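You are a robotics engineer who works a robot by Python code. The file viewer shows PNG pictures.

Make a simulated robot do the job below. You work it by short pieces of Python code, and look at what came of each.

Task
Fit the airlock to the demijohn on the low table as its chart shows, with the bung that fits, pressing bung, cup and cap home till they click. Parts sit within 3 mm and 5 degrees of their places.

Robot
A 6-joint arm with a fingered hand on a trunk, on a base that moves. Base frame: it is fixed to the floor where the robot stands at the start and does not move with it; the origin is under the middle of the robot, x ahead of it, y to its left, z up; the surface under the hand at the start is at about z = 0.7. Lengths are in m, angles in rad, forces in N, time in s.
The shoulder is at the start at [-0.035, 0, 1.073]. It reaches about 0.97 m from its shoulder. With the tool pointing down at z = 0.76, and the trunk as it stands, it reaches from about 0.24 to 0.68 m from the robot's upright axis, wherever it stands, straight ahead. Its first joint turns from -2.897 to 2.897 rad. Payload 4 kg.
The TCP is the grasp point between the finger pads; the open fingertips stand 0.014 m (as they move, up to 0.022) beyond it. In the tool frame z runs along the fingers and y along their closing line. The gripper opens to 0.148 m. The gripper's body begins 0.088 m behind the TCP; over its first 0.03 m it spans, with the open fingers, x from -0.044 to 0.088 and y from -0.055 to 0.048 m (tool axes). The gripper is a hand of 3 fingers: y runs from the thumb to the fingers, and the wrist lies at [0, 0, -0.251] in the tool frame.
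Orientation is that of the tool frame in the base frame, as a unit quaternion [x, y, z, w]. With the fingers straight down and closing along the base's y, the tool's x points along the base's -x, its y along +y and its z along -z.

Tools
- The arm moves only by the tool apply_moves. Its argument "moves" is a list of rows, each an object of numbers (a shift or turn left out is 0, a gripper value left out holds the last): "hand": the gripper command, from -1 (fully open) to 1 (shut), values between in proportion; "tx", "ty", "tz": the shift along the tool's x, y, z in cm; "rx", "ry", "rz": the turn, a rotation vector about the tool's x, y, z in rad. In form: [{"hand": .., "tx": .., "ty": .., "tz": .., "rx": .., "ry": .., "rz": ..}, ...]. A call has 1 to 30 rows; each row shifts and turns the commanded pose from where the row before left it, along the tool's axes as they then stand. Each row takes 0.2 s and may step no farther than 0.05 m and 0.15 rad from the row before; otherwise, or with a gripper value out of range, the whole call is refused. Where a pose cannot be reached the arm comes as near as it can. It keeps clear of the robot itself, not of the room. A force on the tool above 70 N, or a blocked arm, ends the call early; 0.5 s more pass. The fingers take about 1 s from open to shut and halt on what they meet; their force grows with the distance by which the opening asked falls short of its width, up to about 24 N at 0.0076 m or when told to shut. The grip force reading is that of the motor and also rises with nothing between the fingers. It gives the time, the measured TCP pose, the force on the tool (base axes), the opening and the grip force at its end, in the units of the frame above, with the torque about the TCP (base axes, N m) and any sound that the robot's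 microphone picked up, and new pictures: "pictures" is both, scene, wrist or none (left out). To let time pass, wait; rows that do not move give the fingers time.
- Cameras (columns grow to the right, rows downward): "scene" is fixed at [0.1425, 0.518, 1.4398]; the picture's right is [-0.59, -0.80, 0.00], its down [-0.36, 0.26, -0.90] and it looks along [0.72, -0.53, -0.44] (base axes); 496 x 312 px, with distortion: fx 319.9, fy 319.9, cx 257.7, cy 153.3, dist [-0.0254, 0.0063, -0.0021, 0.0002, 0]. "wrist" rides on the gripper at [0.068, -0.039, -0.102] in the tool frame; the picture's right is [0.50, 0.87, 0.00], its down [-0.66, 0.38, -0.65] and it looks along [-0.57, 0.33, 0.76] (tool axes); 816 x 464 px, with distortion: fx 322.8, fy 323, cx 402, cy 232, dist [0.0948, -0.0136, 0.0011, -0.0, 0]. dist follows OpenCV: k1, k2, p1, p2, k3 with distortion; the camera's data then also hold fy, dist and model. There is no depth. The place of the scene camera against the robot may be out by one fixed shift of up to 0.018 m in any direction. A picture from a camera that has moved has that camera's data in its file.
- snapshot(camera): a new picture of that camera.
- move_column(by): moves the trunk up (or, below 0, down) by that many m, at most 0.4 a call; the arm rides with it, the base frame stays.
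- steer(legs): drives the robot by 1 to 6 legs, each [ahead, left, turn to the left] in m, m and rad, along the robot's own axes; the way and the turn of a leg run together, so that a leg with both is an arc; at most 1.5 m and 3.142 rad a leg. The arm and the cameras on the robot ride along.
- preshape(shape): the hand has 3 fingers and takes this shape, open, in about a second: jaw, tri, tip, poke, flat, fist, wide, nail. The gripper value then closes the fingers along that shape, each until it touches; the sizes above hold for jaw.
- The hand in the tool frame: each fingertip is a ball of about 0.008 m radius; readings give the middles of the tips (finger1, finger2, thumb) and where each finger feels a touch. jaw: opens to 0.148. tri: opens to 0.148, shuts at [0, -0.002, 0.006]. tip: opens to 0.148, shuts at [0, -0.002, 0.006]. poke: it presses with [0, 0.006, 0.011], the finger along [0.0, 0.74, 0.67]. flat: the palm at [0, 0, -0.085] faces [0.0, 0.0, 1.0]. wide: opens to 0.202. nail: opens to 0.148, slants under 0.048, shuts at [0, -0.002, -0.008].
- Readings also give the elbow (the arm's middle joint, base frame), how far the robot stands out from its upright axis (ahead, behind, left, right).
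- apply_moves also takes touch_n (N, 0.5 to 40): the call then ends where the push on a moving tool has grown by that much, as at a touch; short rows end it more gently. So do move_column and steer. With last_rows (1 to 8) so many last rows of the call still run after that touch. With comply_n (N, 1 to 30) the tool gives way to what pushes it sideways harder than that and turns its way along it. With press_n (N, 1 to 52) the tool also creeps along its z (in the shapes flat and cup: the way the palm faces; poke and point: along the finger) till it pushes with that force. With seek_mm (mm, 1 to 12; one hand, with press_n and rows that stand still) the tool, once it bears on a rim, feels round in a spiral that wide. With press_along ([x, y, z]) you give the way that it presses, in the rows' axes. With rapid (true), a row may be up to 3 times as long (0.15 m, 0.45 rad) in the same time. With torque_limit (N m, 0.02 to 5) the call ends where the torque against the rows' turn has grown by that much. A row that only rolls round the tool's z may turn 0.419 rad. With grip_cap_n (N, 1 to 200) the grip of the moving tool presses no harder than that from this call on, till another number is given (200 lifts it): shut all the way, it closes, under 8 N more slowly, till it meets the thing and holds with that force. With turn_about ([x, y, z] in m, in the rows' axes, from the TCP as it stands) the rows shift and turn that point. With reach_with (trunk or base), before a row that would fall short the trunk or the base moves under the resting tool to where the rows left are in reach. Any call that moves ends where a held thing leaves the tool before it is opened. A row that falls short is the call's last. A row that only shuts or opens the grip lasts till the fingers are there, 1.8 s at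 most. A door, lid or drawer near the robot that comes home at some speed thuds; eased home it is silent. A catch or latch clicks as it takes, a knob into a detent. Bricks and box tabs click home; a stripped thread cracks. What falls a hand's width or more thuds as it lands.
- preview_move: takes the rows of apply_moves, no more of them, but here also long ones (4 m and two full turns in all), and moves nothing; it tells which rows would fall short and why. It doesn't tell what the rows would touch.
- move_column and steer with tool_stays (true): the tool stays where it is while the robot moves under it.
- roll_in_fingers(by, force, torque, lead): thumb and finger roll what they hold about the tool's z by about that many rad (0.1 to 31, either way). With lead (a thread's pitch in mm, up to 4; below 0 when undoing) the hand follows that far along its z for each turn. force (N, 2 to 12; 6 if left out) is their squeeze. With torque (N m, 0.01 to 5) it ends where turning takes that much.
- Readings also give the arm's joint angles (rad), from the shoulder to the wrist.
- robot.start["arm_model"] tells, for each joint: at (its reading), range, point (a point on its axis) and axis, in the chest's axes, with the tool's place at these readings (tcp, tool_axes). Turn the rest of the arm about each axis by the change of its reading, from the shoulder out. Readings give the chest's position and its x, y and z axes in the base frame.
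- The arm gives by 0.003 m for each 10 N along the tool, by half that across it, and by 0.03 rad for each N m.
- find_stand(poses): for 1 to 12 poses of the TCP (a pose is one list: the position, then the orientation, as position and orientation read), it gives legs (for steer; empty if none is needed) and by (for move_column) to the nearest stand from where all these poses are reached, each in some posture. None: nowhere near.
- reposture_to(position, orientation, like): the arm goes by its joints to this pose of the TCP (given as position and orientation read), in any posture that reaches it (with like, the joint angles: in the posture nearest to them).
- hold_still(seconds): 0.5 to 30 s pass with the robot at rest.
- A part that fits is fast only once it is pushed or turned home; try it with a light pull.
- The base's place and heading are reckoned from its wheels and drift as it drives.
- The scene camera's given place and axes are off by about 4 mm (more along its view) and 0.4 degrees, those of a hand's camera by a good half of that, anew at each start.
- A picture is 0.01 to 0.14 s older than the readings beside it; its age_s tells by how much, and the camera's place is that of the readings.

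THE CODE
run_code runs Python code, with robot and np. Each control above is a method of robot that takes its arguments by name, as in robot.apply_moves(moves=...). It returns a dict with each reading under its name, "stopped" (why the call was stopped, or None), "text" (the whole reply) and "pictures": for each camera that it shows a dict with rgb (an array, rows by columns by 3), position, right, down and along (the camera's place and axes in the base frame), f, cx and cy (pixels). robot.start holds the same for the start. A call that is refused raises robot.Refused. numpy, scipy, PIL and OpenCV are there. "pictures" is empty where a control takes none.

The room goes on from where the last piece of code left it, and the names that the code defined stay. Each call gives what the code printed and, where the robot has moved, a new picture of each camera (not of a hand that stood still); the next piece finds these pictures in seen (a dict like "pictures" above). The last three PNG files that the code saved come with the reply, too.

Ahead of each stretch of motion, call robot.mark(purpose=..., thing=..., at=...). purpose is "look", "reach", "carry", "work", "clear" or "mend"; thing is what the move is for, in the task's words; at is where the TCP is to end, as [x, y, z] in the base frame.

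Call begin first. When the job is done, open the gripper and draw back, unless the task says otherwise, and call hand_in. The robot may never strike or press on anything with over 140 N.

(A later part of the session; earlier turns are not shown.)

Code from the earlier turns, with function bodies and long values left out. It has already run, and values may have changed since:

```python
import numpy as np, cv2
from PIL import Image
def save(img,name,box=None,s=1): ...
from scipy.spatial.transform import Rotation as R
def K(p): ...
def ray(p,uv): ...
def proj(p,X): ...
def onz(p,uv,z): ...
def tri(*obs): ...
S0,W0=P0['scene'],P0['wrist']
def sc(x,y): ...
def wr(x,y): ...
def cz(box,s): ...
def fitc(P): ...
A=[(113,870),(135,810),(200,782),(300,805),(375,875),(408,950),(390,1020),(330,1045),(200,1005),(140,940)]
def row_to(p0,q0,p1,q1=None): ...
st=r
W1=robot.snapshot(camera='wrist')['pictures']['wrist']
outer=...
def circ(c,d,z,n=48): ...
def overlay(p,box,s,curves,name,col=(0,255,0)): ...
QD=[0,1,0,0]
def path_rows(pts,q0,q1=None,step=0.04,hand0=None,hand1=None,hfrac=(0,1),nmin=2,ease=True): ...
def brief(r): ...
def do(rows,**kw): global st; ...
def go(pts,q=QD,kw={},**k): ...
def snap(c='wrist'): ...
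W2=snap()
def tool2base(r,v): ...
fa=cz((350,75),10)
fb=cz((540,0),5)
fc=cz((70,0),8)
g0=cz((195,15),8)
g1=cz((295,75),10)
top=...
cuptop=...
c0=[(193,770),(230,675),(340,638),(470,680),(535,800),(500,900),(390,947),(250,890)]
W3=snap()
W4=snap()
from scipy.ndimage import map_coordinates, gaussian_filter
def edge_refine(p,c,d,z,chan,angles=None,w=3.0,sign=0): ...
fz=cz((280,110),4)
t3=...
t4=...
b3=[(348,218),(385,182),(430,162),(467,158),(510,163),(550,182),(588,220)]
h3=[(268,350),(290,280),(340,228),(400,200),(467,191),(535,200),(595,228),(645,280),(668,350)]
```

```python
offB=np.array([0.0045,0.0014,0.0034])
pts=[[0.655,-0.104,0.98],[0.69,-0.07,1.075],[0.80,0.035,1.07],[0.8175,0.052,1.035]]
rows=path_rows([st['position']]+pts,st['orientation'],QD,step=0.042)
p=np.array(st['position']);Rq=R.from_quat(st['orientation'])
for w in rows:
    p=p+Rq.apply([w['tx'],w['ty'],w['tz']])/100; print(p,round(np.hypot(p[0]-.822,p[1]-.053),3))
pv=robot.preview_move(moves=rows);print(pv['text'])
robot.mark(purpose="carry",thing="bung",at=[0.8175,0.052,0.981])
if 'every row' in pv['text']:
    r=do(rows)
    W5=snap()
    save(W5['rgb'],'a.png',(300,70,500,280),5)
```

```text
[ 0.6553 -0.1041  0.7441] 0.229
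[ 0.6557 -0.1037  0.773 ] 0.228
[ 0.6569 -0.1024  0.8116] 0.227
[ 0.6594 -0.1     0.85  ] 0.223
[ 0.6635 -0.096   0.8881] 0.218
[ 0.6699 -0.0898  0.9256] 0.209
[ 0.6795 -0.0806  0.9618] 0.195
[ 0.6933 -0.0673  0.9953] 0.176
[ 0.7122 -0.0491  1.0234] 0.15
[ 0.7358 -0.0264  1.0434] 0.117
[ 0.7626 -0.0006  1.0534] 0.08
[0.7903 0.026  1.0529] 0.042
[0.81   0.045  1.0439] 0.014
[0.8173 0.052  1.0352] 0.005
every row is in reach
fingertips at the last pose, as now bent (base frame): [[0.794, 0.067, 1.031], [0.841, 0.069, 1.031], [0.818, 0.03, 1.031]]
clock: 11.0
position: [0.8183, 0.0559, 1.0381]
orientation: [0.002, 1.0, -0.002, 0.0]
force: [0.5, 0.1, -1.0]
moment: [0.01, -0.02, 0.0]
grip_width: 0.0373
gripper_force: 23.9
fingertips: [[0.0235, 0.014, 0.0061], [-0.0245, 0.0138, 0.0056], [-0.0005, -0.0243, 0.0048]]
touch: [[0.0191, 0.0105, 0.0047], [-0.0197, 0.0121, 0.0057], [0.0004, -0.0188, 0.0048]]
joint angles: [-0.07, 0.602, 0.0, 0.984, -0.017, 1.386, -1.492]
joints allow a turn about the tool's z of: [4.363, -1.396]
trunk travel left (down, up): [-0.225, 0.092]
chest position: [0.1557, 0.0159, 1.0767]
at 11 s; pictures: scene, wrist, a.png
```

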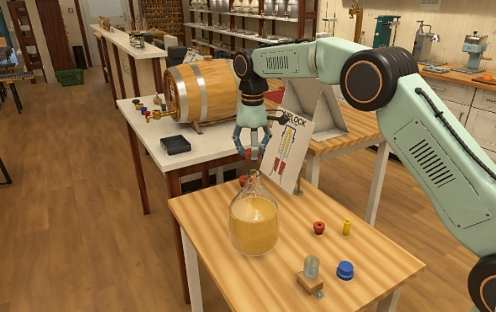

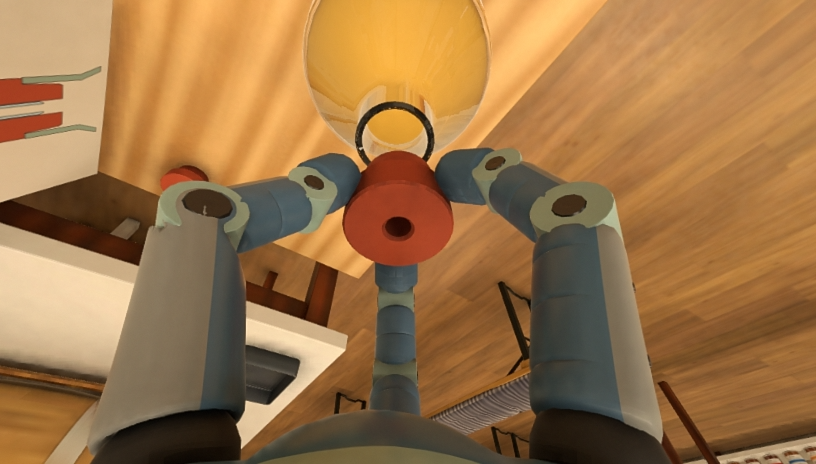

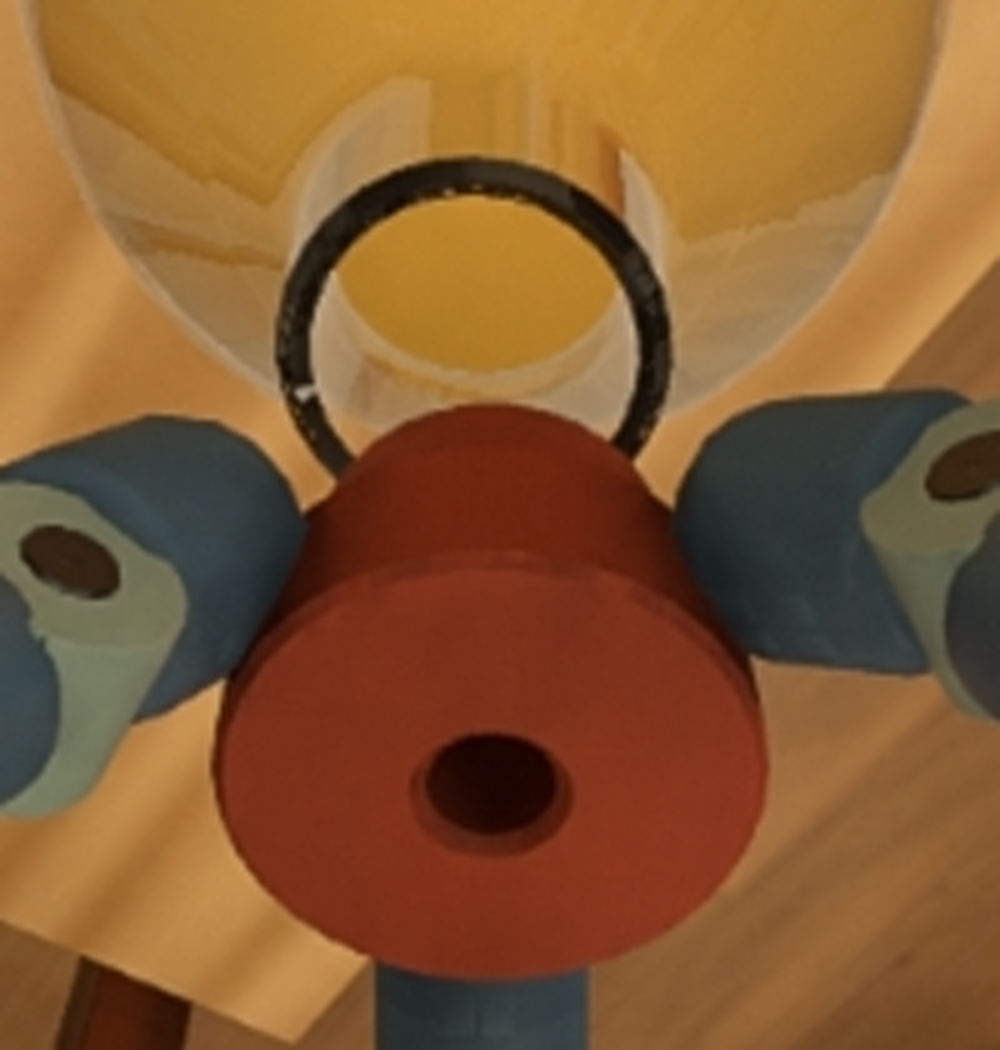

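```python
def gray(p): return p['rgb'].astype(float).mean(2)
f5=cz((300,70),5)
o5=[(330,472),(290,420),(275,350),(290,280),(335,215),(400,170),(475,156),(550,171),(615,216),(660,285),(674,350),(662,415),(640,455)]
i5=[(350,455),(322,410),(308,350),(322,290),(360,238),(415,203),(475,192),(535,204),(590,242),(626,295),(639,350),(632,405),(614,440)]
f1=cz((275,240),14)
for z in (0.964,0.967,0.97,0.973):
    print(z,'W5',fitc([onz(W5,f5(*q),z) for q in o5])[:2],fitc([onz(W5,f5(*q),z) for q in i5])[:2])
    print(z,'W1',fitc([onz(W1,f1(*q),z) for q in outer])[:2])
t5=[(215,765),(250,660),(345,582),(491,550),(640,582),(733,660),(768,765),(728,878),(622,955),(491,982),(362,955),(256,878)]
zt=st['position'][2]+0.0034
for z in (zt-.002,zt,zt+.002): print('bung',z,fitc([onz(W5,f5(*q),z) for q in t5])[:2])
print('tip',fitc([onz(W5,f5(*q),zt-.034) for q in [(350,462),(390,428),(440,408),(490,403),(545,410),(595,430),(632,465)]])[:2])
save(W5['rgb'],'a.png',(0,40,130,170),7)
```

```text
0.964 W5 (array([0.8256, 0.0555]), np.float64(0.04577667254478695)) (array([0.8256, 0.0554]), np.float64(0.03822500765467103))
0.964 W1 (array([0.8255, 0.0539]), np.float64(0.04473387636873416))
0.967 W5 (array([0.8243, 0.0549]), np.float64(0.04499859879048822)) (array([0.8243, 0.0548]), np.float64(0.03757529081065805))
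0.967 W1 (array([0.822 , 0.0533]), np.float64(0.044034545315521145))
0.97 W5 (array([0.8231, 0.0543]), np.float64(0.044220525036172714)) (array([0.8231, 0.0542]), np.float64(0.03692557396669962))
0.97 W1 (array([0.8185, 0.0527]), np.float64(0.04333521426235099))
0.973 W5 (array([0.8218, 0.0536]), np.float64(0.043442451281827804)) (array([0.8218, 0.0535]), np.float64(0.03627585712267487))
0.973 W1 (array([0.8151, 0.0521]), np.float64(0.04263588320914547))
bung 1.0395 (array([0.8251, 0.0586]), np.float64(0.044939488548046816))
bung 1.0415 (array([0.8236, 0.0579]), np.float64(0.04404959768568159))
bung 1.0435 (array([0.8221, 0.0571]), np.float64(0.04315970682333522))
tip (array([0.8243, 0.0576]), np.float64(0.03367842263990912))
at 11 s; pictures: a.png
```

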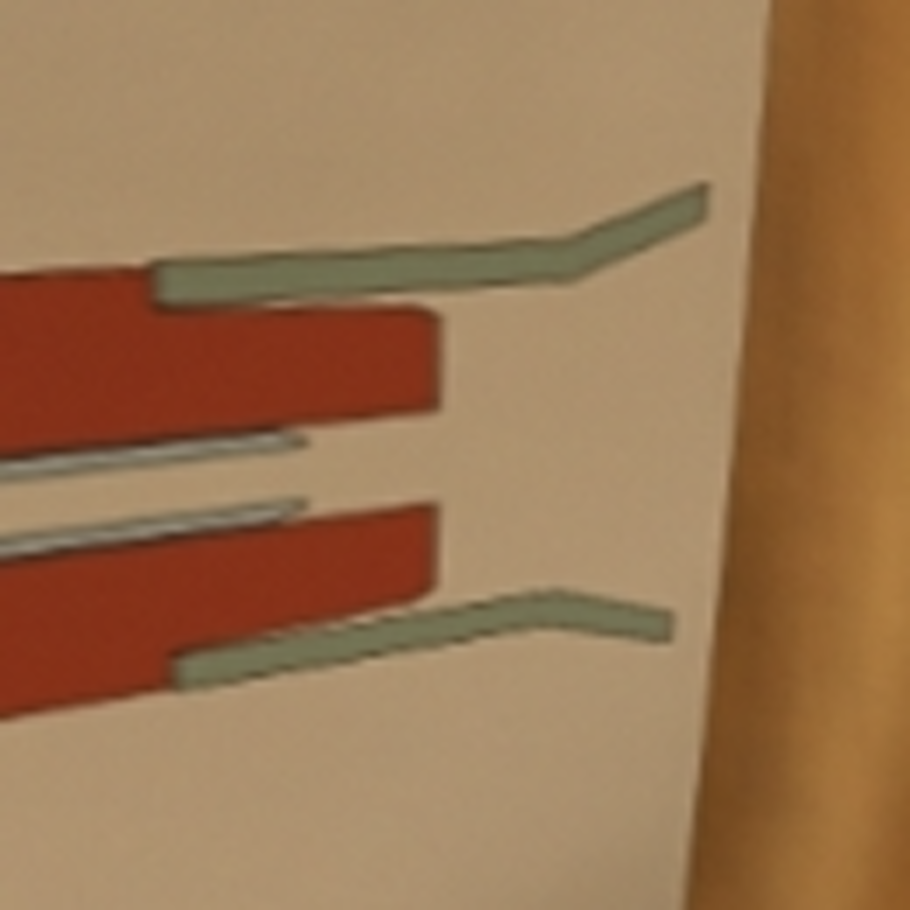

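```python
def rel(d,n=1,**extra):
    v=R.from_quat(st['orientation']).inv().apply(np.array(d,float))*100/n
    return [dict(tx=float(v[0]),ty=float(v[1]),tz=float(v[2]),**extra) for _ in range(n)]
r=do(rel([0.0005,-0.003,-0.018],1)+rel([0,0,-0.015],2))
W6=snap()
save(W6['rgb'],'a.png',(300,90,500,280),5)
```

```text
clock: 12.0
position: [0.8194, 0.0526, 1.0047]
orientation: [0.002, 1.0, -0.002, 0.0]
force: [-0.5, -0.2, 0.9]
moment: [0.0, -0.02, -0.01]
grip_width: 0.0373
gripper_force: 23.9
fingertips: [[0.0235, 0.014, 0.0061], [-0.0245, 0.0138, 0.0056], [-0.0005, -0.0243, 0.0048]]
touch: [[0.0195, 0.0113, 0.0052], [-0.0197, 0.0115, 0.0049], [-0.0007, -0.0193, 0.0049]]
joint angles: [-0.063, 0.618, 0.0, 1.051, -0.016, 1.304, -1.499]
joints allow a turn about the tool's z of: [4.363, -1.396]
trunk travel left (down, up): [-0.225, 0.092]
chest position: [0.1558, 0.0159, 1.0767]
at 12 s; pictures: scene, wrist, a.png
```

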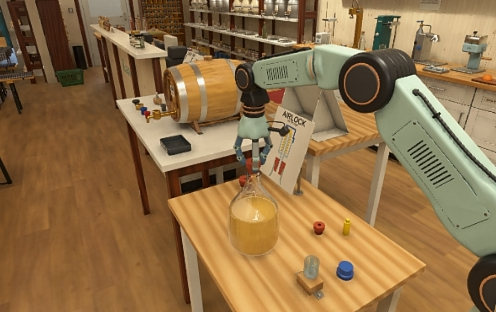

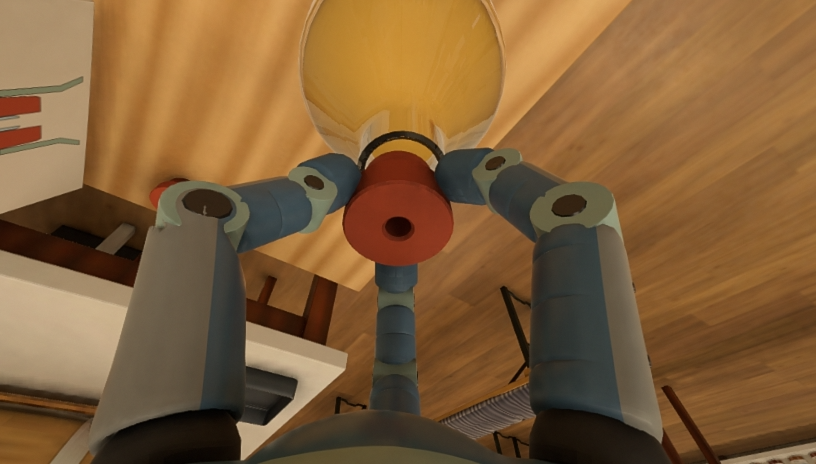

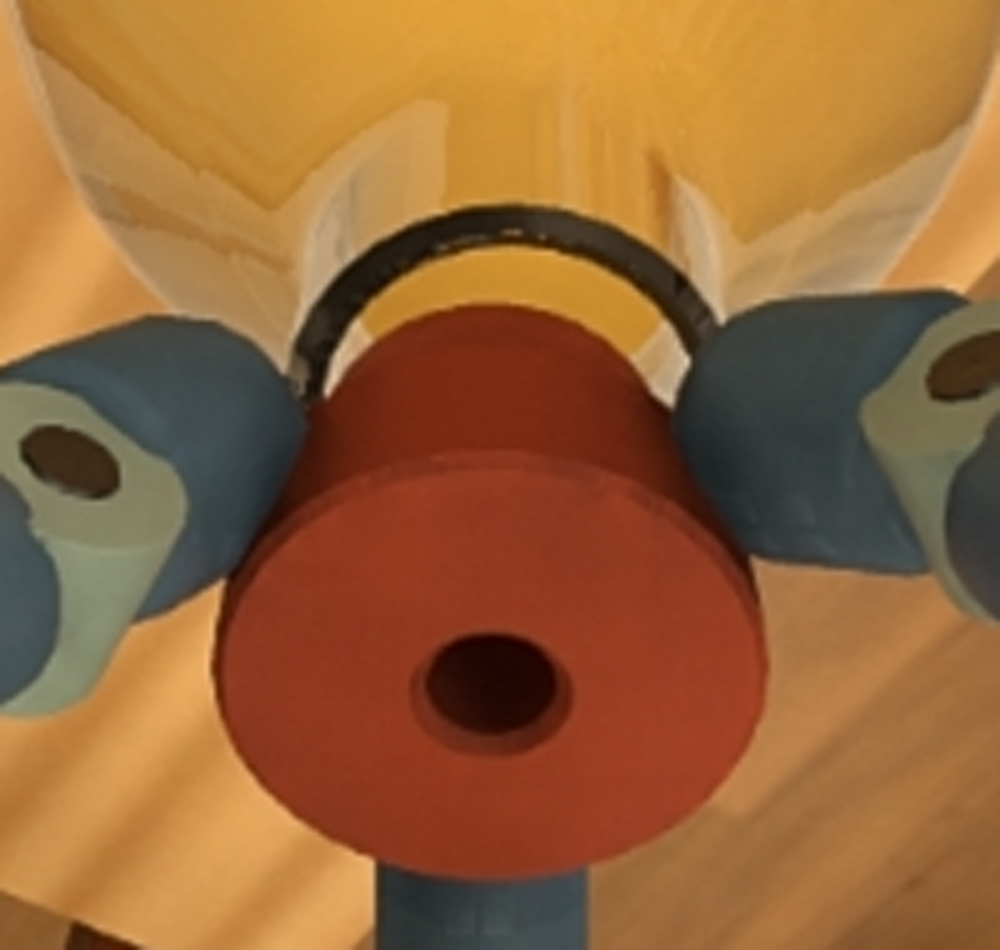

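```python
f6=cz((300,90),5)
o6=[(290,375),(300,335),(340,277),(400,230),(460,207),(515,203),(580,212),(640,240),(690,280),(718,322)]
i6=[(322,390),(332,352),(365,305),(410,268),(465,247),(515,243),(575,252),(625,277),(670,318),(690,352)]
for z in (0.964,0.967,0.97):
    print(z,fitc([onz(W6,f6(*q),z) for q in o6])[:2],fitc([onz(W6,f6(*q),z) for q in i6])[:2])
t6=[(x,y-100) for x,y in t5]
zt=st['position'][2]+0.0034
print('bung',fitc([onz(W6,f6(*q),zt) for q in t6])[:2])
print('tip',fitc([onz(W6,f6(*q),zt-.034) for q in [(350,362),(390,328),(440,308),(490,303),(545,310),(595,330),(632,365)]])[:2])
```

```text
0.964 (array([0.8241, 0.055 ]), np.float64(0.04479058945732911)) (array([0.8246, 0.0552]), np.float64(0.038209432700893144))
0.967 (array([0.8226, 0.0542]), np.float64(0.04384696748842747)) (array([0.823 , 0.0543]), np.float64(0.037404458697384575))
0.97 (array([0.821 , 0.0533]), np.float64(0.042903345519539046)) (array([0.8215, 0.0534]), np.float64(0.03659948469385211))
bung (array([0.8234, 0.0529]), np.float64(0.043735234324166754))
tip (array([0.8242, 0.0528]), np.float64(0.03349389146904931))
at 12 s; pictures: none, as the robot has not moved
```

```python
r=do(rel([0,0.0014,-0.005],1)+rel([0,0,-0.022],6),touch_n=6)
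print(r['stopped'])
W7=snap()
save(W7['rgb'],'a.png',(300,90,500,280),5)
```

```text
clock: 14.2
position: [0.8182, 0.0541, 0.9795]
orientation: [0.002, 1.0, -0.002, 0.001]
force: [-0.2, -0.5, 1.9]
moment: [-0.01, -0.02, 0.01]
grip_width: 0.0373
gripper_force: 23.7
fingertips: [[0.0235, 0.014, 0.0061], [-0.0245, 0.0138, 0.0056], [-0.0005, -0.0243, 0.0048]]
touch: [[0.0191, 0.011, 0.0043], [-0.0205, 0.0115, 0.0049], [-0.0006, -0.0195, 0.0055]]
joint angles: [-0.063, 0.632, 0.0, 1.096, -0.016, 1.243, -1.497]
joints allow a turn about the tool's z of: [4.363, -1.396]
trunk travel left (down, up): [-0.225, 0.092]
chest position: [0.1556, 0.0159, 1.0767]
stopped in row 7: the force on the tool changed by as much as was asked; the commanded pose now lies on the row's line, as far along as the tool got
stopped in row 7: the force on the tool changed by as much as was asked; the commanded pose now lies on the row's line, as far along as the tool got
at 14 s; pictures: scene, wrist, a.png
```

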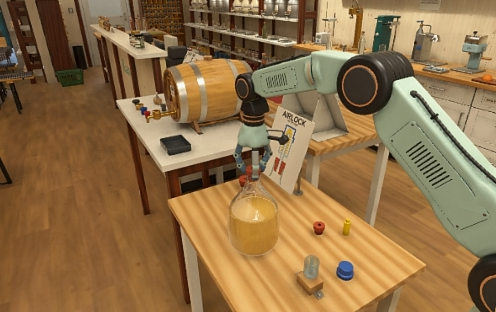

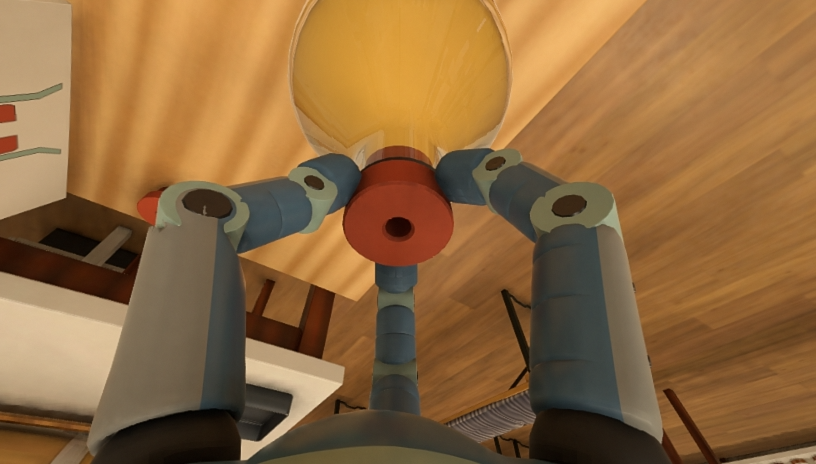

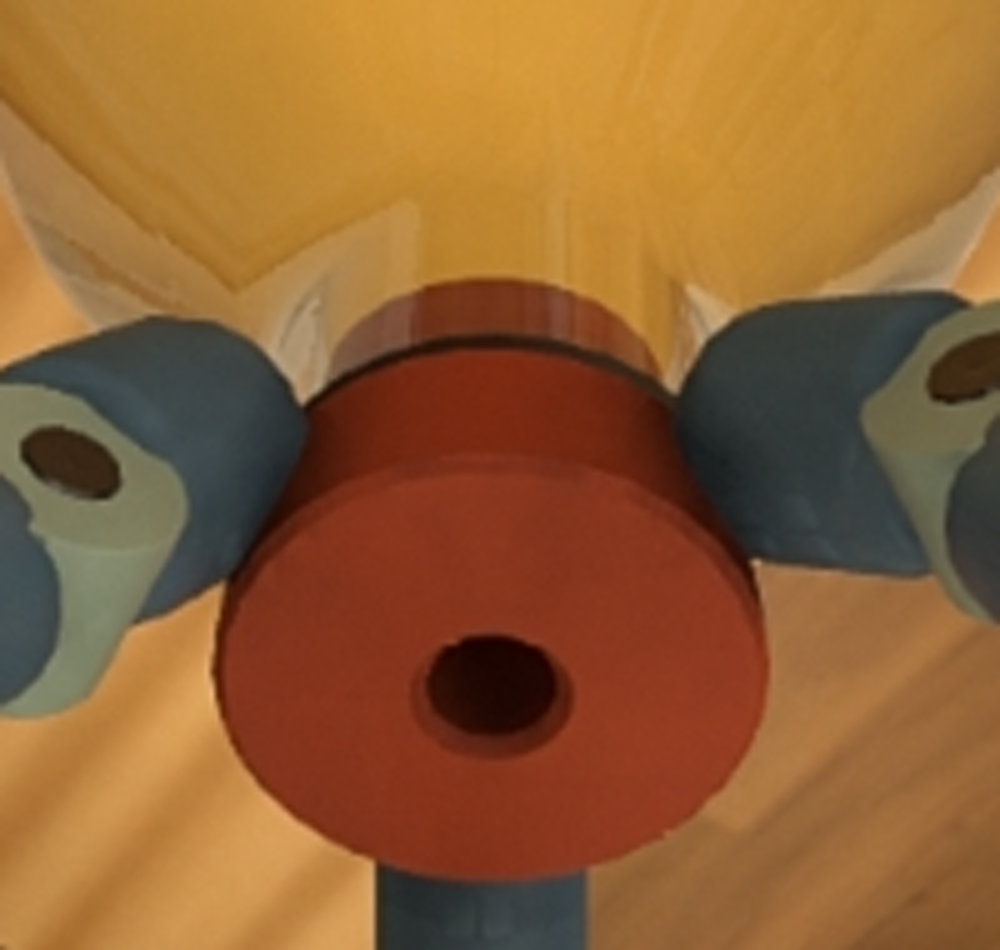

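```python
robot.mark(purpose="work",thing="bung",at=[0.818,0.054,0.976])
r=do([dict(tz=0.0)]*8,press_n=22)
W8=snap()
save(W8['rgb'],'a.png',(300,90,500,280),5)
```

```text
clock: 16.0
position: [0.8168, 0.0549, 0.9769]
orientation: [0.003, 1.0, 0.0, 0.005]
force: [-0.2, 0.7, 20.3]
mean force: [-0.94, 0.62, 16.95]
moment: [0.06, -0.03, -0.06]
grip_width: 0.0384
gripper_force: 24.0
fingertips: [[0.0221, 0.0134, 0.0054], [-0.0233, 0.0135, 0.0047], [0.0, -0.0228, 0.005]]
touch: [[0.0187, 0.011, 0.0058], [-0.0198, 0.0117, 0.0054], [0.0004, -0.0191, 0.0056]]
joint angles: [-0.063, 0.632, 0.0, 1.108, -0.014, 1.225, -1.497]
joints allow a turn about the tool's z of: [4.363, -1.396]
trunk travel left (down, up): [-0.225, 0.092]
chest position: [0.1534, 0.0161, 1.0774]
heard: snap
at 16 s; pictures: scene, wrist, a.png
```

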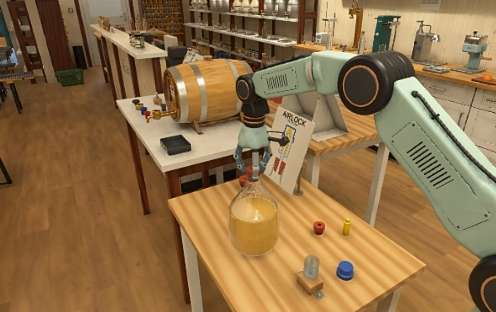

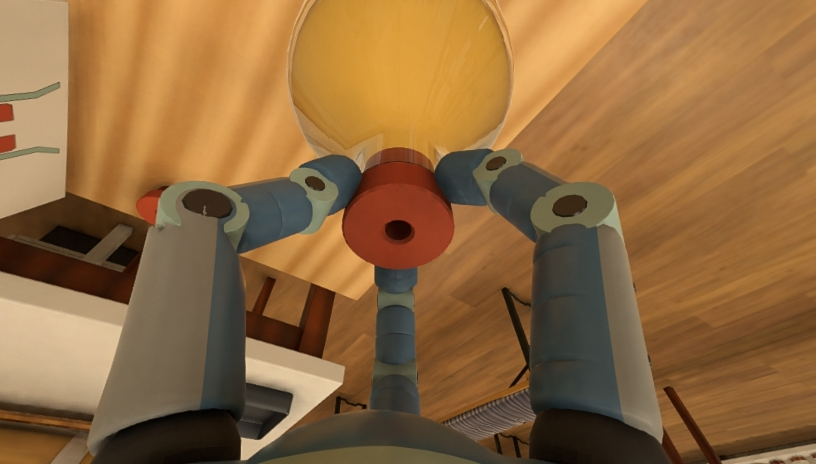

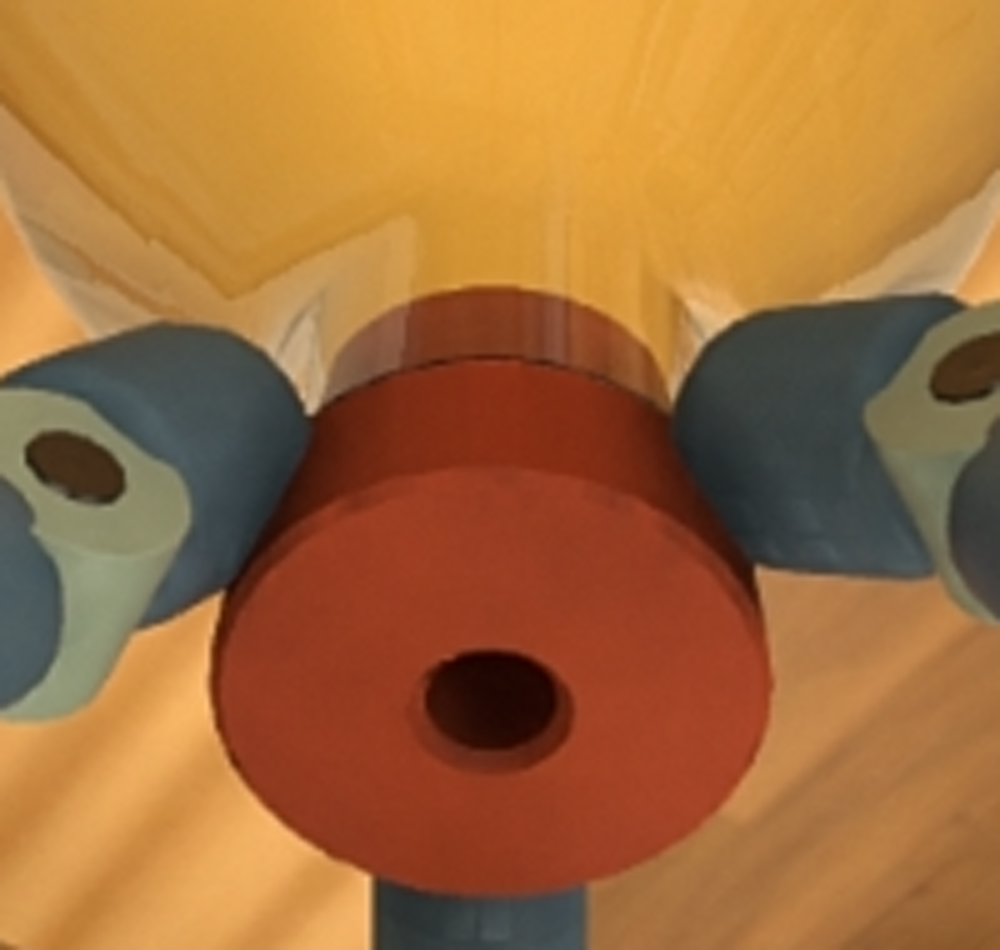

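```python
r=do(rel([0,0,0.0072],2)+[dict(tz=0.0)]*2)
```

```text
clock: 16.9
position: [0.818, 0.055, 0.9776]
orientation: [0.002, 1.0, -0.002, 0.001]
force: [-0.3, 0.0, 8.7]
mean force: [-0.39, 0.85, 8.21]
moment: [0.02, -0.02, 0.0]
grip_width: 0.038
gripper_force: 24.1
fingertips: [[0.0221, 0.0134, 0.0054], [-0.0226, 0.0133, 0.0052], [0.0, -0.0228, 0.005]]
touch: [[0.0195, 0.0115, 0.0051], [-0.0193, 0.0127, 0.0051], [0.0009, -0.0184, 0.005]]
joint angles: [-0.065, 0.632, 0.0, 1.105, -0.016, 1.232, -1.496]
joints allow a turn about the tool's z of: [4.363, -1.396]
trunk travel left (down, up): [-0.225, 0.092]
chest position: [0.1551, 0.0147, 1.078]
at 17 s; pictures: scene, wrist
```

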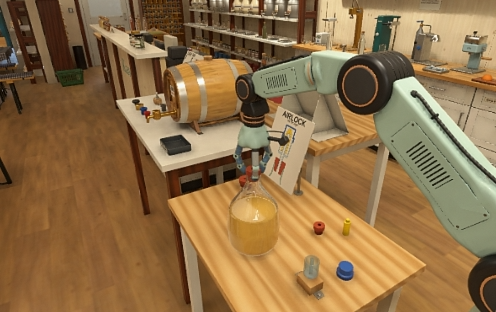

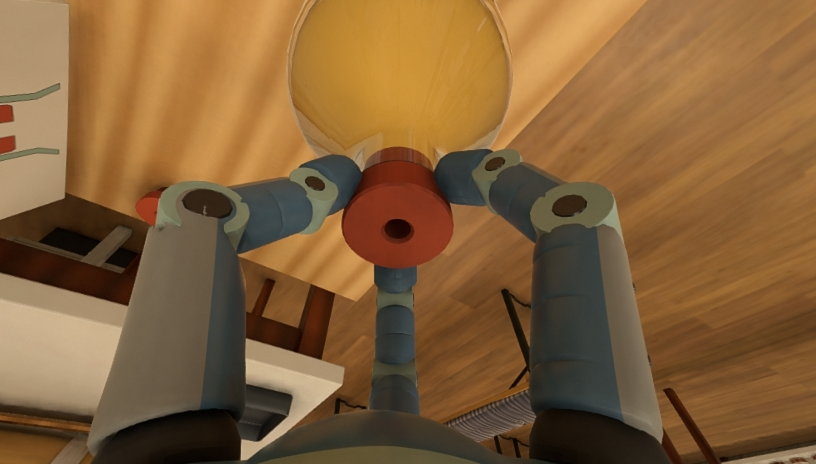

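```python
r=do(rel([0,0,0.0068],2)+[dict(tz=0.0)]*2)
W9=snap()
save(W9['rgb'],'a.png',(300,90,500,280),5)
```

```text
clock: 17.8
position: [0.8184, 0.0539, 0.9801]
orientation: [0.003, 1.0, -0.002, 0.0]
force: [-1.1, 0.1, -6.8]
mean force: [-0.75, 0.23, -5.85]
moment: [0.05, -0.02, -0.01]
grip_width: 0.0377
gripper_force: 24.2
fingertips: [[0.0228, 0.0144, 0.0056], [-0.0226, 0.0133, 0.0052], [0.0, -0.0228, 0.005]]
touch: [[0.019, 0.0109, 0.0053], [-0.0199, 0.0123, 0.0049], [0.0003, -0.0187, 0.0045]]
joint angles: [-0.065, 0.632, 0.0, 1.1, -0.016, 1.241, -1.496]
joints allow a turn about the tool's z of: [4.363, -1.396]
trunk travel left (down, up): [-0.225, 0.092]
chest position: [0.1545, 0.0156, 1.0776]
at 18 s; pictures: scene, wrist, a.png
```

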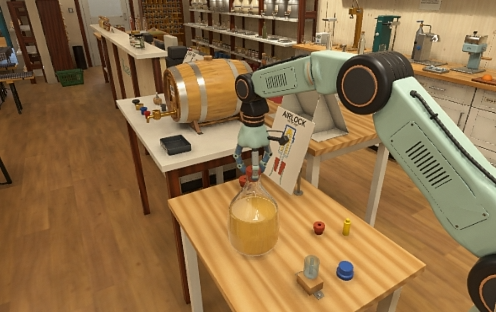

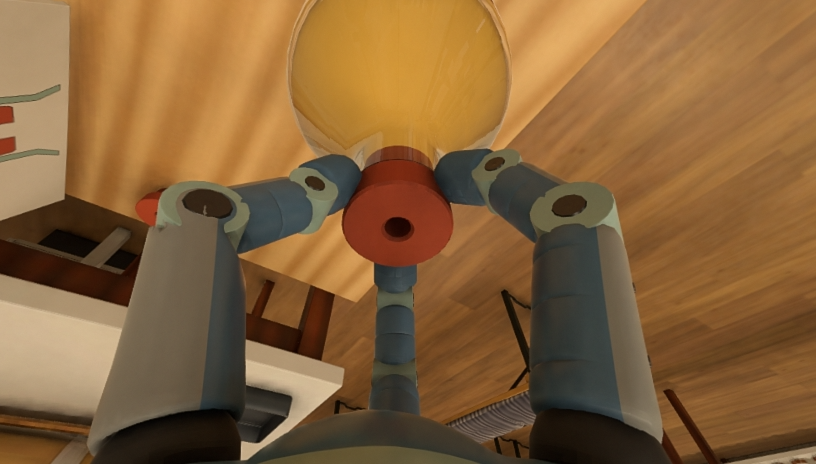

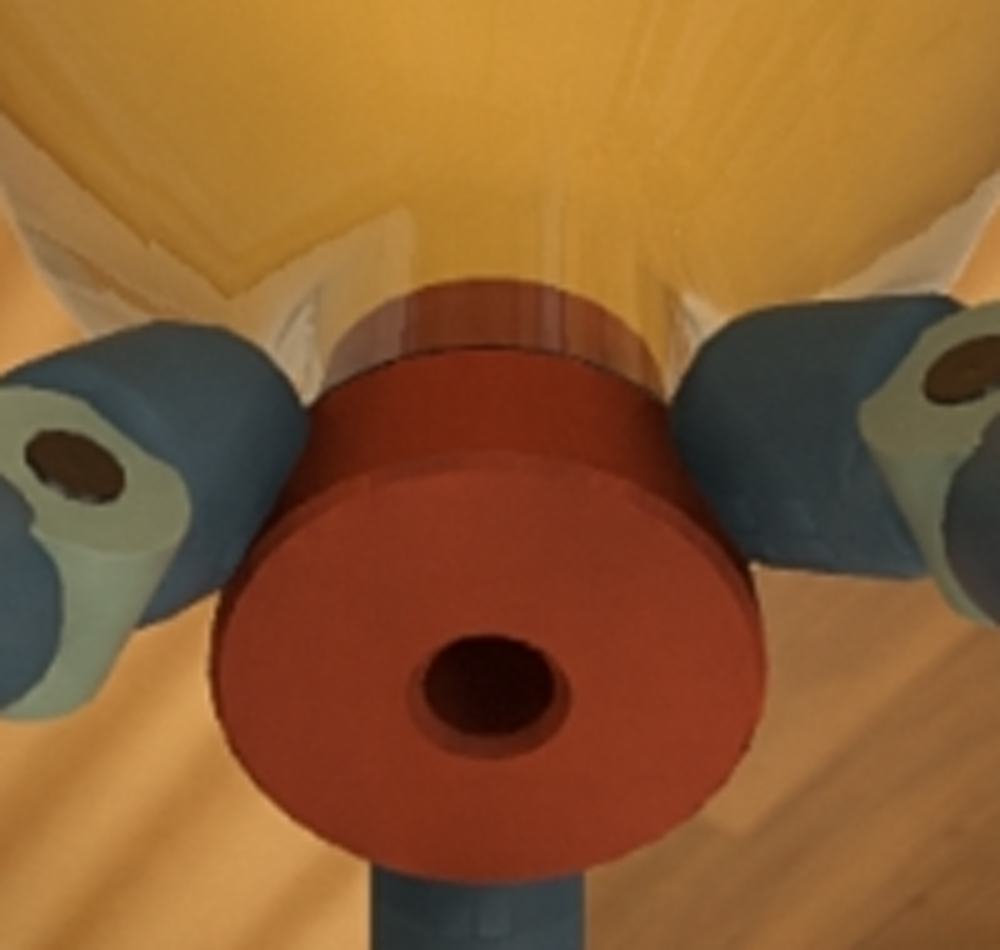

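```python
robot.mark(purpose="clear",thing="bung",at=[0.818,0.054,1.02])
r=do([dict(hand=0.05)])
robot.mark(purpose="reach",thing="cup",at=[0.5845,0.0205,0.772])
p0=np.array(st['position'])
r=go([[p0[0],p0[1],1.10],[0.66,0.03,1.08],[0.5845,0.0205,0.98],[0.5845,0.0205,0.85]],step=0.042)
W10=snap()
save(W10['rgb'],'a.png',(320,40,480,220),6)
```

```text
clock: 19.9
position: [0.8185, 0.054, 0.9799]
orientation: [0.002, 1.0, -0.003, 0.0]
force: [0.6, -0.4, -0.4]
mean force: [-0.17, -0.21, -0.24]
moment: [0.01, 0.02, 0.02]
grip_width: 0.0711
gripper_force: 0.0
fingertips: [[0.037, 0.0215, 0.0058], [-0.037, 0.0221, 0.0057], [-0.0001, -0.0433, 0.0056]]
joint angles: [-0.065, 0.634, 0.0, 1.1, -0.016, 1.239, -1.496]
joints allow a turn about the tool's z of: [4.363, -1.396]
trunk travel left (down, up): [-0.225, 0.092]
chest position: [0.1542, 0.0155, 1.0776]
clock: 22.7
position: [0.5854, 0.0208, 0.8499]
orientation: [0.002, 1.0, -0.003, 0.0]
force: [-0.3, -0.7, 0.8]
moment: [0.0, -0.05, -0.01]
grip_width: 0.0711
gripper_force: 0.0
fingertips: [[0.037, 0.0215, 0.0058], [-0.037, 0.0221, 0.0057], [-0.0001, -0.0433, 0.0056]]
joint angles: [-0.012, 0.307, 0.0, 2.178, -0.014, 0.487, -1.541]
joints allow a turn about the tool's z of: [4.538, -1.396]
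trunk travel left (down, up): [-0.225, 0.092]
chest position: [0.1542, 0.0155, 1.0776]
at 23 s; pictures: scene, wrist, a.png
```

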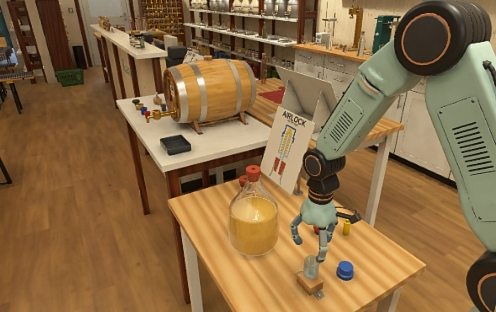

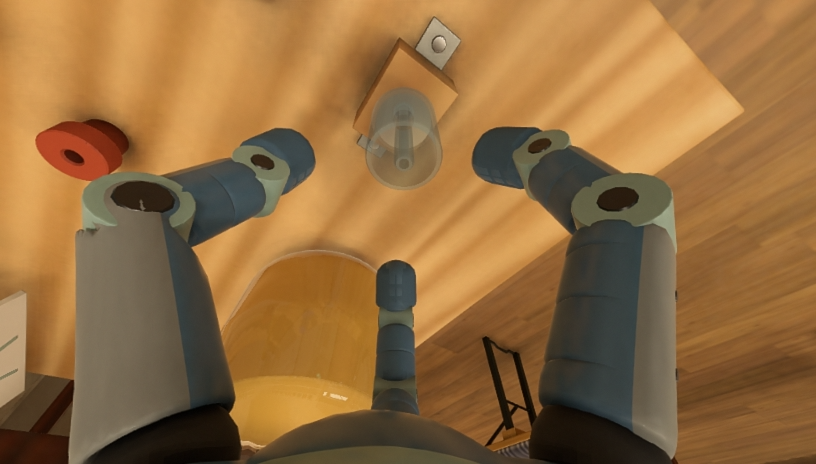

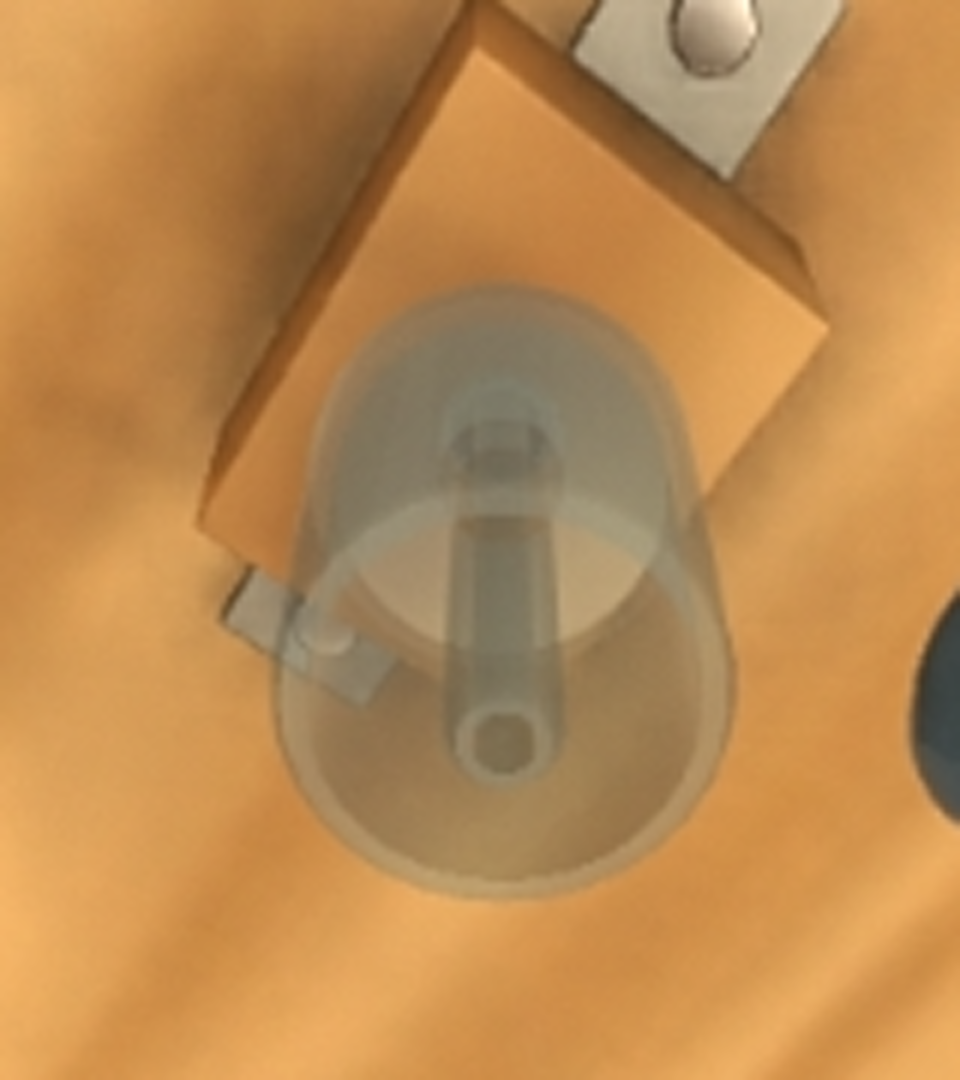

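```python
f10=cz((320,40),6)
c10=[(275,695),(300,595),(375,515),(505,484),(630,517),(708,595),(737,695),(705,800),(620,873),(505,900),(390,873),(305,800)]
for z in (0.79,0.793,0.796,0.799): print('cup',z,fitc([onz(W2,fb(*q),z) for q in cuptop])[:2],fitc([onz(W10,f10(*q),z) for q in c10])[:2])
print('tube top',tri((W2,fb(955,950)),(W10,f10(505,742))))
print('blk',tri((W2,fb(640,265)),(W10,f10(478,48))),tri((W2,fb(875,517)),(W10,f10(830,325))),tri((W2,fb(137,718)),(W10,f10(198,525))))
cb10=[(315,430),(340,365),(400,308),(500,282),(600,308),(660,365),(688,440)]
cb2=[(352,750),(370,690),(440,600),(540,520),(640,490),(720,492),(400,835)]
for z in (0.728,0.732,0.736,0.74): print('cupbot',z,fitc([onz(W2,fb(*q),z) for q in cb2])[:2],fitc([onz(W10,f10(*q),z) for q in cb10])[:2])
# rectify the chart from the scene picture
ch=[cz((250,100),10)(*q) for q in [(287,60),(652,235),(412,950),(98,700)]]
Hm=cv2.getPerspectiveTransform(np.float32(ch),np.float32([[0,0],[600,0],[600,1000],[0,1000]]))
acc=np.mean([p['rgb'].astype(float) for p in (S0,snap('scene'))],0).astype(np.uint8)
Image.fromarray(cv2.warpPerspective(acc,Hm,(600,1000),flags=cv2.INTER_CUBIC)).save('a.png')
```

```text
cup 0.79 (array([0.5894, 0.0288]), np.float64(0.041235992596807526)) (array([0.5913, 0.0239]), np.float64(0.041920243556836705))
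cup 0.793 (array([0.5893, 0.025 ]), np.float64(0.040317596325162436)) (array([0.5899, 0.0231]), np.float64(0.04114394275021695))
cup 0.796 (array([0.5893, 0.0212]), np.float64(0.03939920005351589)) (array([0.5886, 0.0223]), np.float64(0.04036764194361244))
cup 0.799 (array([0.5892, 0.0174]), np.float64(0.03848080378187297)) (array([0.5872, 0.0215]), np.float64(0.03959134113700239))
tube top (array([0.5889, 0.0226, 0.8005]), [0.0003, 0.0003])
blk (array([0.5585, 0.0018, 0.728 ]), [0.0, 0.0]) (array([0.5619, 0.048 , 0.7289]), [0.0, 0.0]) (array([ 0.6168, -0.0031,  0.7289]), [0.0, 0.0])
cupbot 0.728 (array([0.5893, 0.0386]), np.float64(0.045784971281253944)) (array([0.5952, 0.0255]), np.float64(0.04436849740524306))
cupbot 0.732 (array([0.5893, 0.035 ]), np.float64(0.04485390933348547)) (array([0.5938, 0.0247]), np.float64(0.04357620280870558))
cupbot 0.736 (array([0.5892, 0.0313]), np.float64(0.043922847385736076)) (array([0.5924, 0.0239]), np.float64(0.04278390821217093))
cupbot 0.74 (array([0.5892, 0.0277]), np.float64(0.04299178543793838)) (array([0.5911, 0.0231]), np.float64(0.04199161361569265))
at 23 s; pictures: a.png
```

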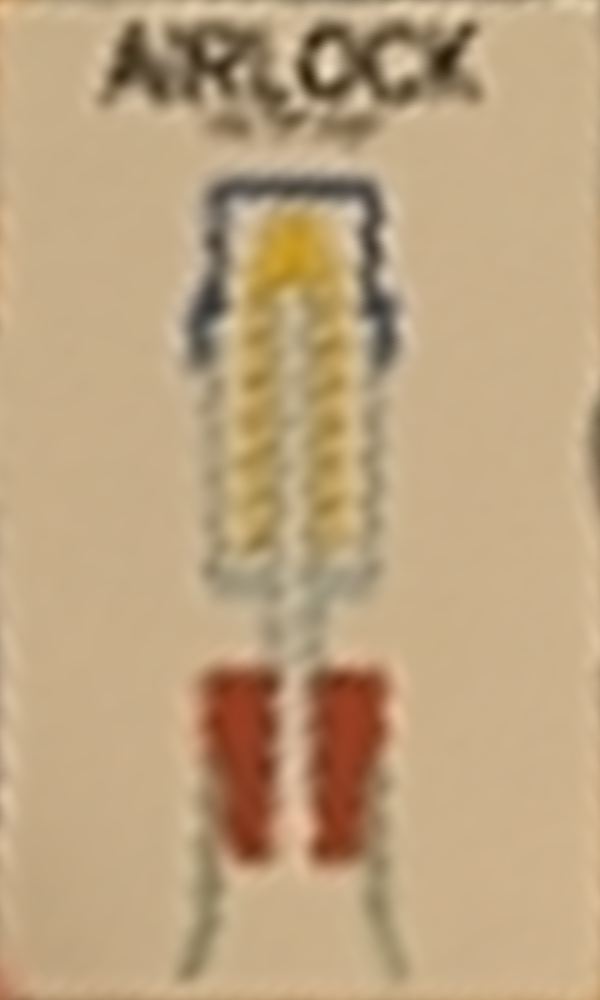

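```python
p0=np.array(st['position'])
r=go([[0.5845,0.0216,0.81],[0.5845,0.0216,0.772]],q=None,step=0.03,hand0=0.05,hand1=0.18)
W11=snap()
save(W11['rgb'],'a.png',(300,110,500,320),5)
```

```text
clock: 24.1
position: [0.5876, 0.0204, 0.7718]
orientation: [0.002, 1.0, -0.003, 0.0]
force: [0.7, -0.6, 0.5]
moment: [-0.01, 0.02, -0.02]
grip_width: 0.0601
gripper_force: 0.0
fingertips: [[0.032, 0.0191, 0.0057], [-0.0317, 0.0191, 0.0049], [-0.0005, -0.0384, 0.0067]]
joint angles: [-0.016, 0.504, 0.0, 2.169, -0.026, 0.3, -1.524]
joints allow a turn about the tool's z of: [4.538, -1.396]
trunk travel left (down, up): [-0.225, 0.092]
chest position: [0.1542, 0.0155, 1.0776]
at 24 s; pictures: scene, wrist, a.png
```

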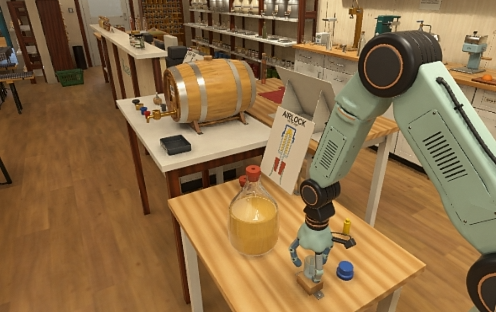

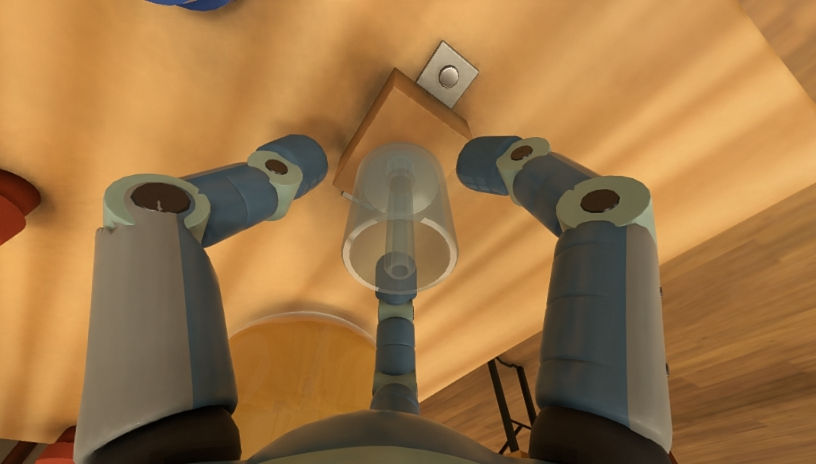

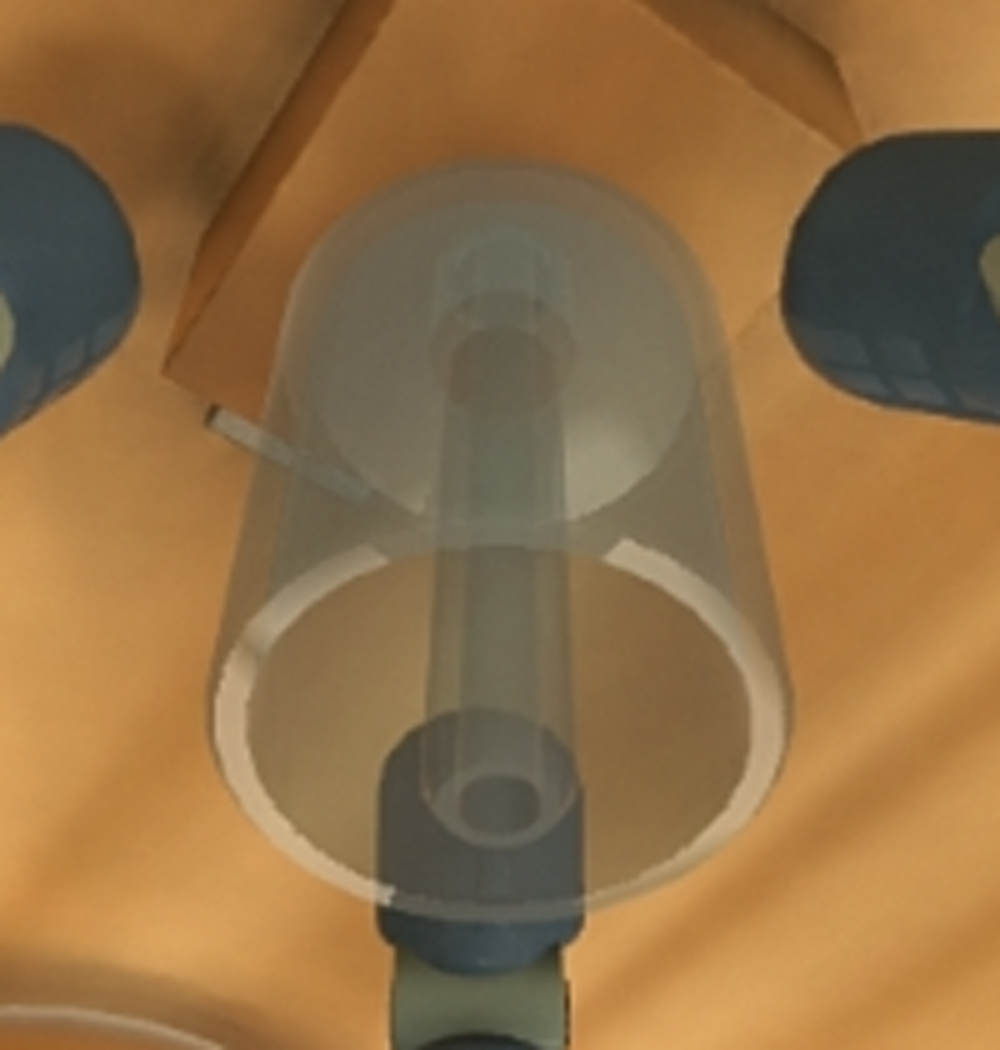

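```python
f11=cz((300,110),5)
c11=[(208,715),(235,635),(300,572),(372,543),(500,525),(628,538),(720,588),(775,655),(795,725),(765,810),(690,872),(590,912),(500,922),(390,903),(290,855),(230,790)]
for z in (0.793,0.795,0.797): print('cup',z,fitc([onz(W11,f11(*q),z) for q in c11])[:2],fitc([onz(W10,f10(*q),z) for q in c10])[:2])
print(tri((W11,f11(500,803)),(W10,f10(505,742))))
cb11=[(285,315),(315,250),(380,190),(440,166),(500,159),(560,166),(625,192),(690,255),(718,320)]
for z in (0.74,0.745): print('cupbot',z,fitc([onz(W11,f11(*q),z) for q in cb11])[:2])
print(np.mean(st['fingertips'],0))
```

```text
cup 0.793 (array([0.5884, 0.0215]), np.float64(0.03993789919624457)) (array([0.5899, 0.0231]), np.float64(0.04114394275021695))
cup 0.795 (array([0.5866, 0.0205]), np.float64(0.038941941610296196)) (array([0.589 , 0.0226]), np.float64(0.04062640887913622))
cup 0.797 (array([0.5849, 0.0196]), np.float64(0.037945984024343606)) (array([0.5881, 0.0221]), np.float64(0.04010887500806114))
(array([0.5922, 0.024 , 0.7946]), [0.0004, 0.0004])
cupbot 0.74 (array([0.5907, 0.0222]), np.float64(0.041792630557690634))
cupbot 0.745 (array([0.5879, 0.0207]), np.float64(0.040223838119329614))
[-0.0001 -0.0001  0.0058]
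at 24 s; pictures: none, as the robot has not moved
```

```python
corn=np.array([[0.5585,0.0018,0.728],[0.5619,0.048,0.7289],[0.6168,-0.0031,0.7289]])
pl=[tri((W2,fb(770,77)),(W10,(435.5,16)))[0],tri((W2,fb(872,208)),(W10,(461,40)))[0]]
print(pl)
blk=np.array([corn[0],corn[1],corn[1]+corn[2]-corn[0],corn[2],corn[0]])
overlay(W11,(320,30,500,300),4,[blk,np.array(pl),circ((0.5893,0.0225),.040,.795)],'a.png')
overlay(W10,(330,0,480,200),5,[blk,np.array(pl),circ((0.5893,0.0225),.040,.795)],'b.png')
print(proj(W11,corn))
```

```text
[array([0.5373, 0.0161, 0.7002]), array([0.5395, 0.0378, 0.7015])]
[[395.9309  90.2537]
 [476.9709 148.3739]
 [333.6874 187.5298]]
at 24 s; pictures: a.png, b.png
```

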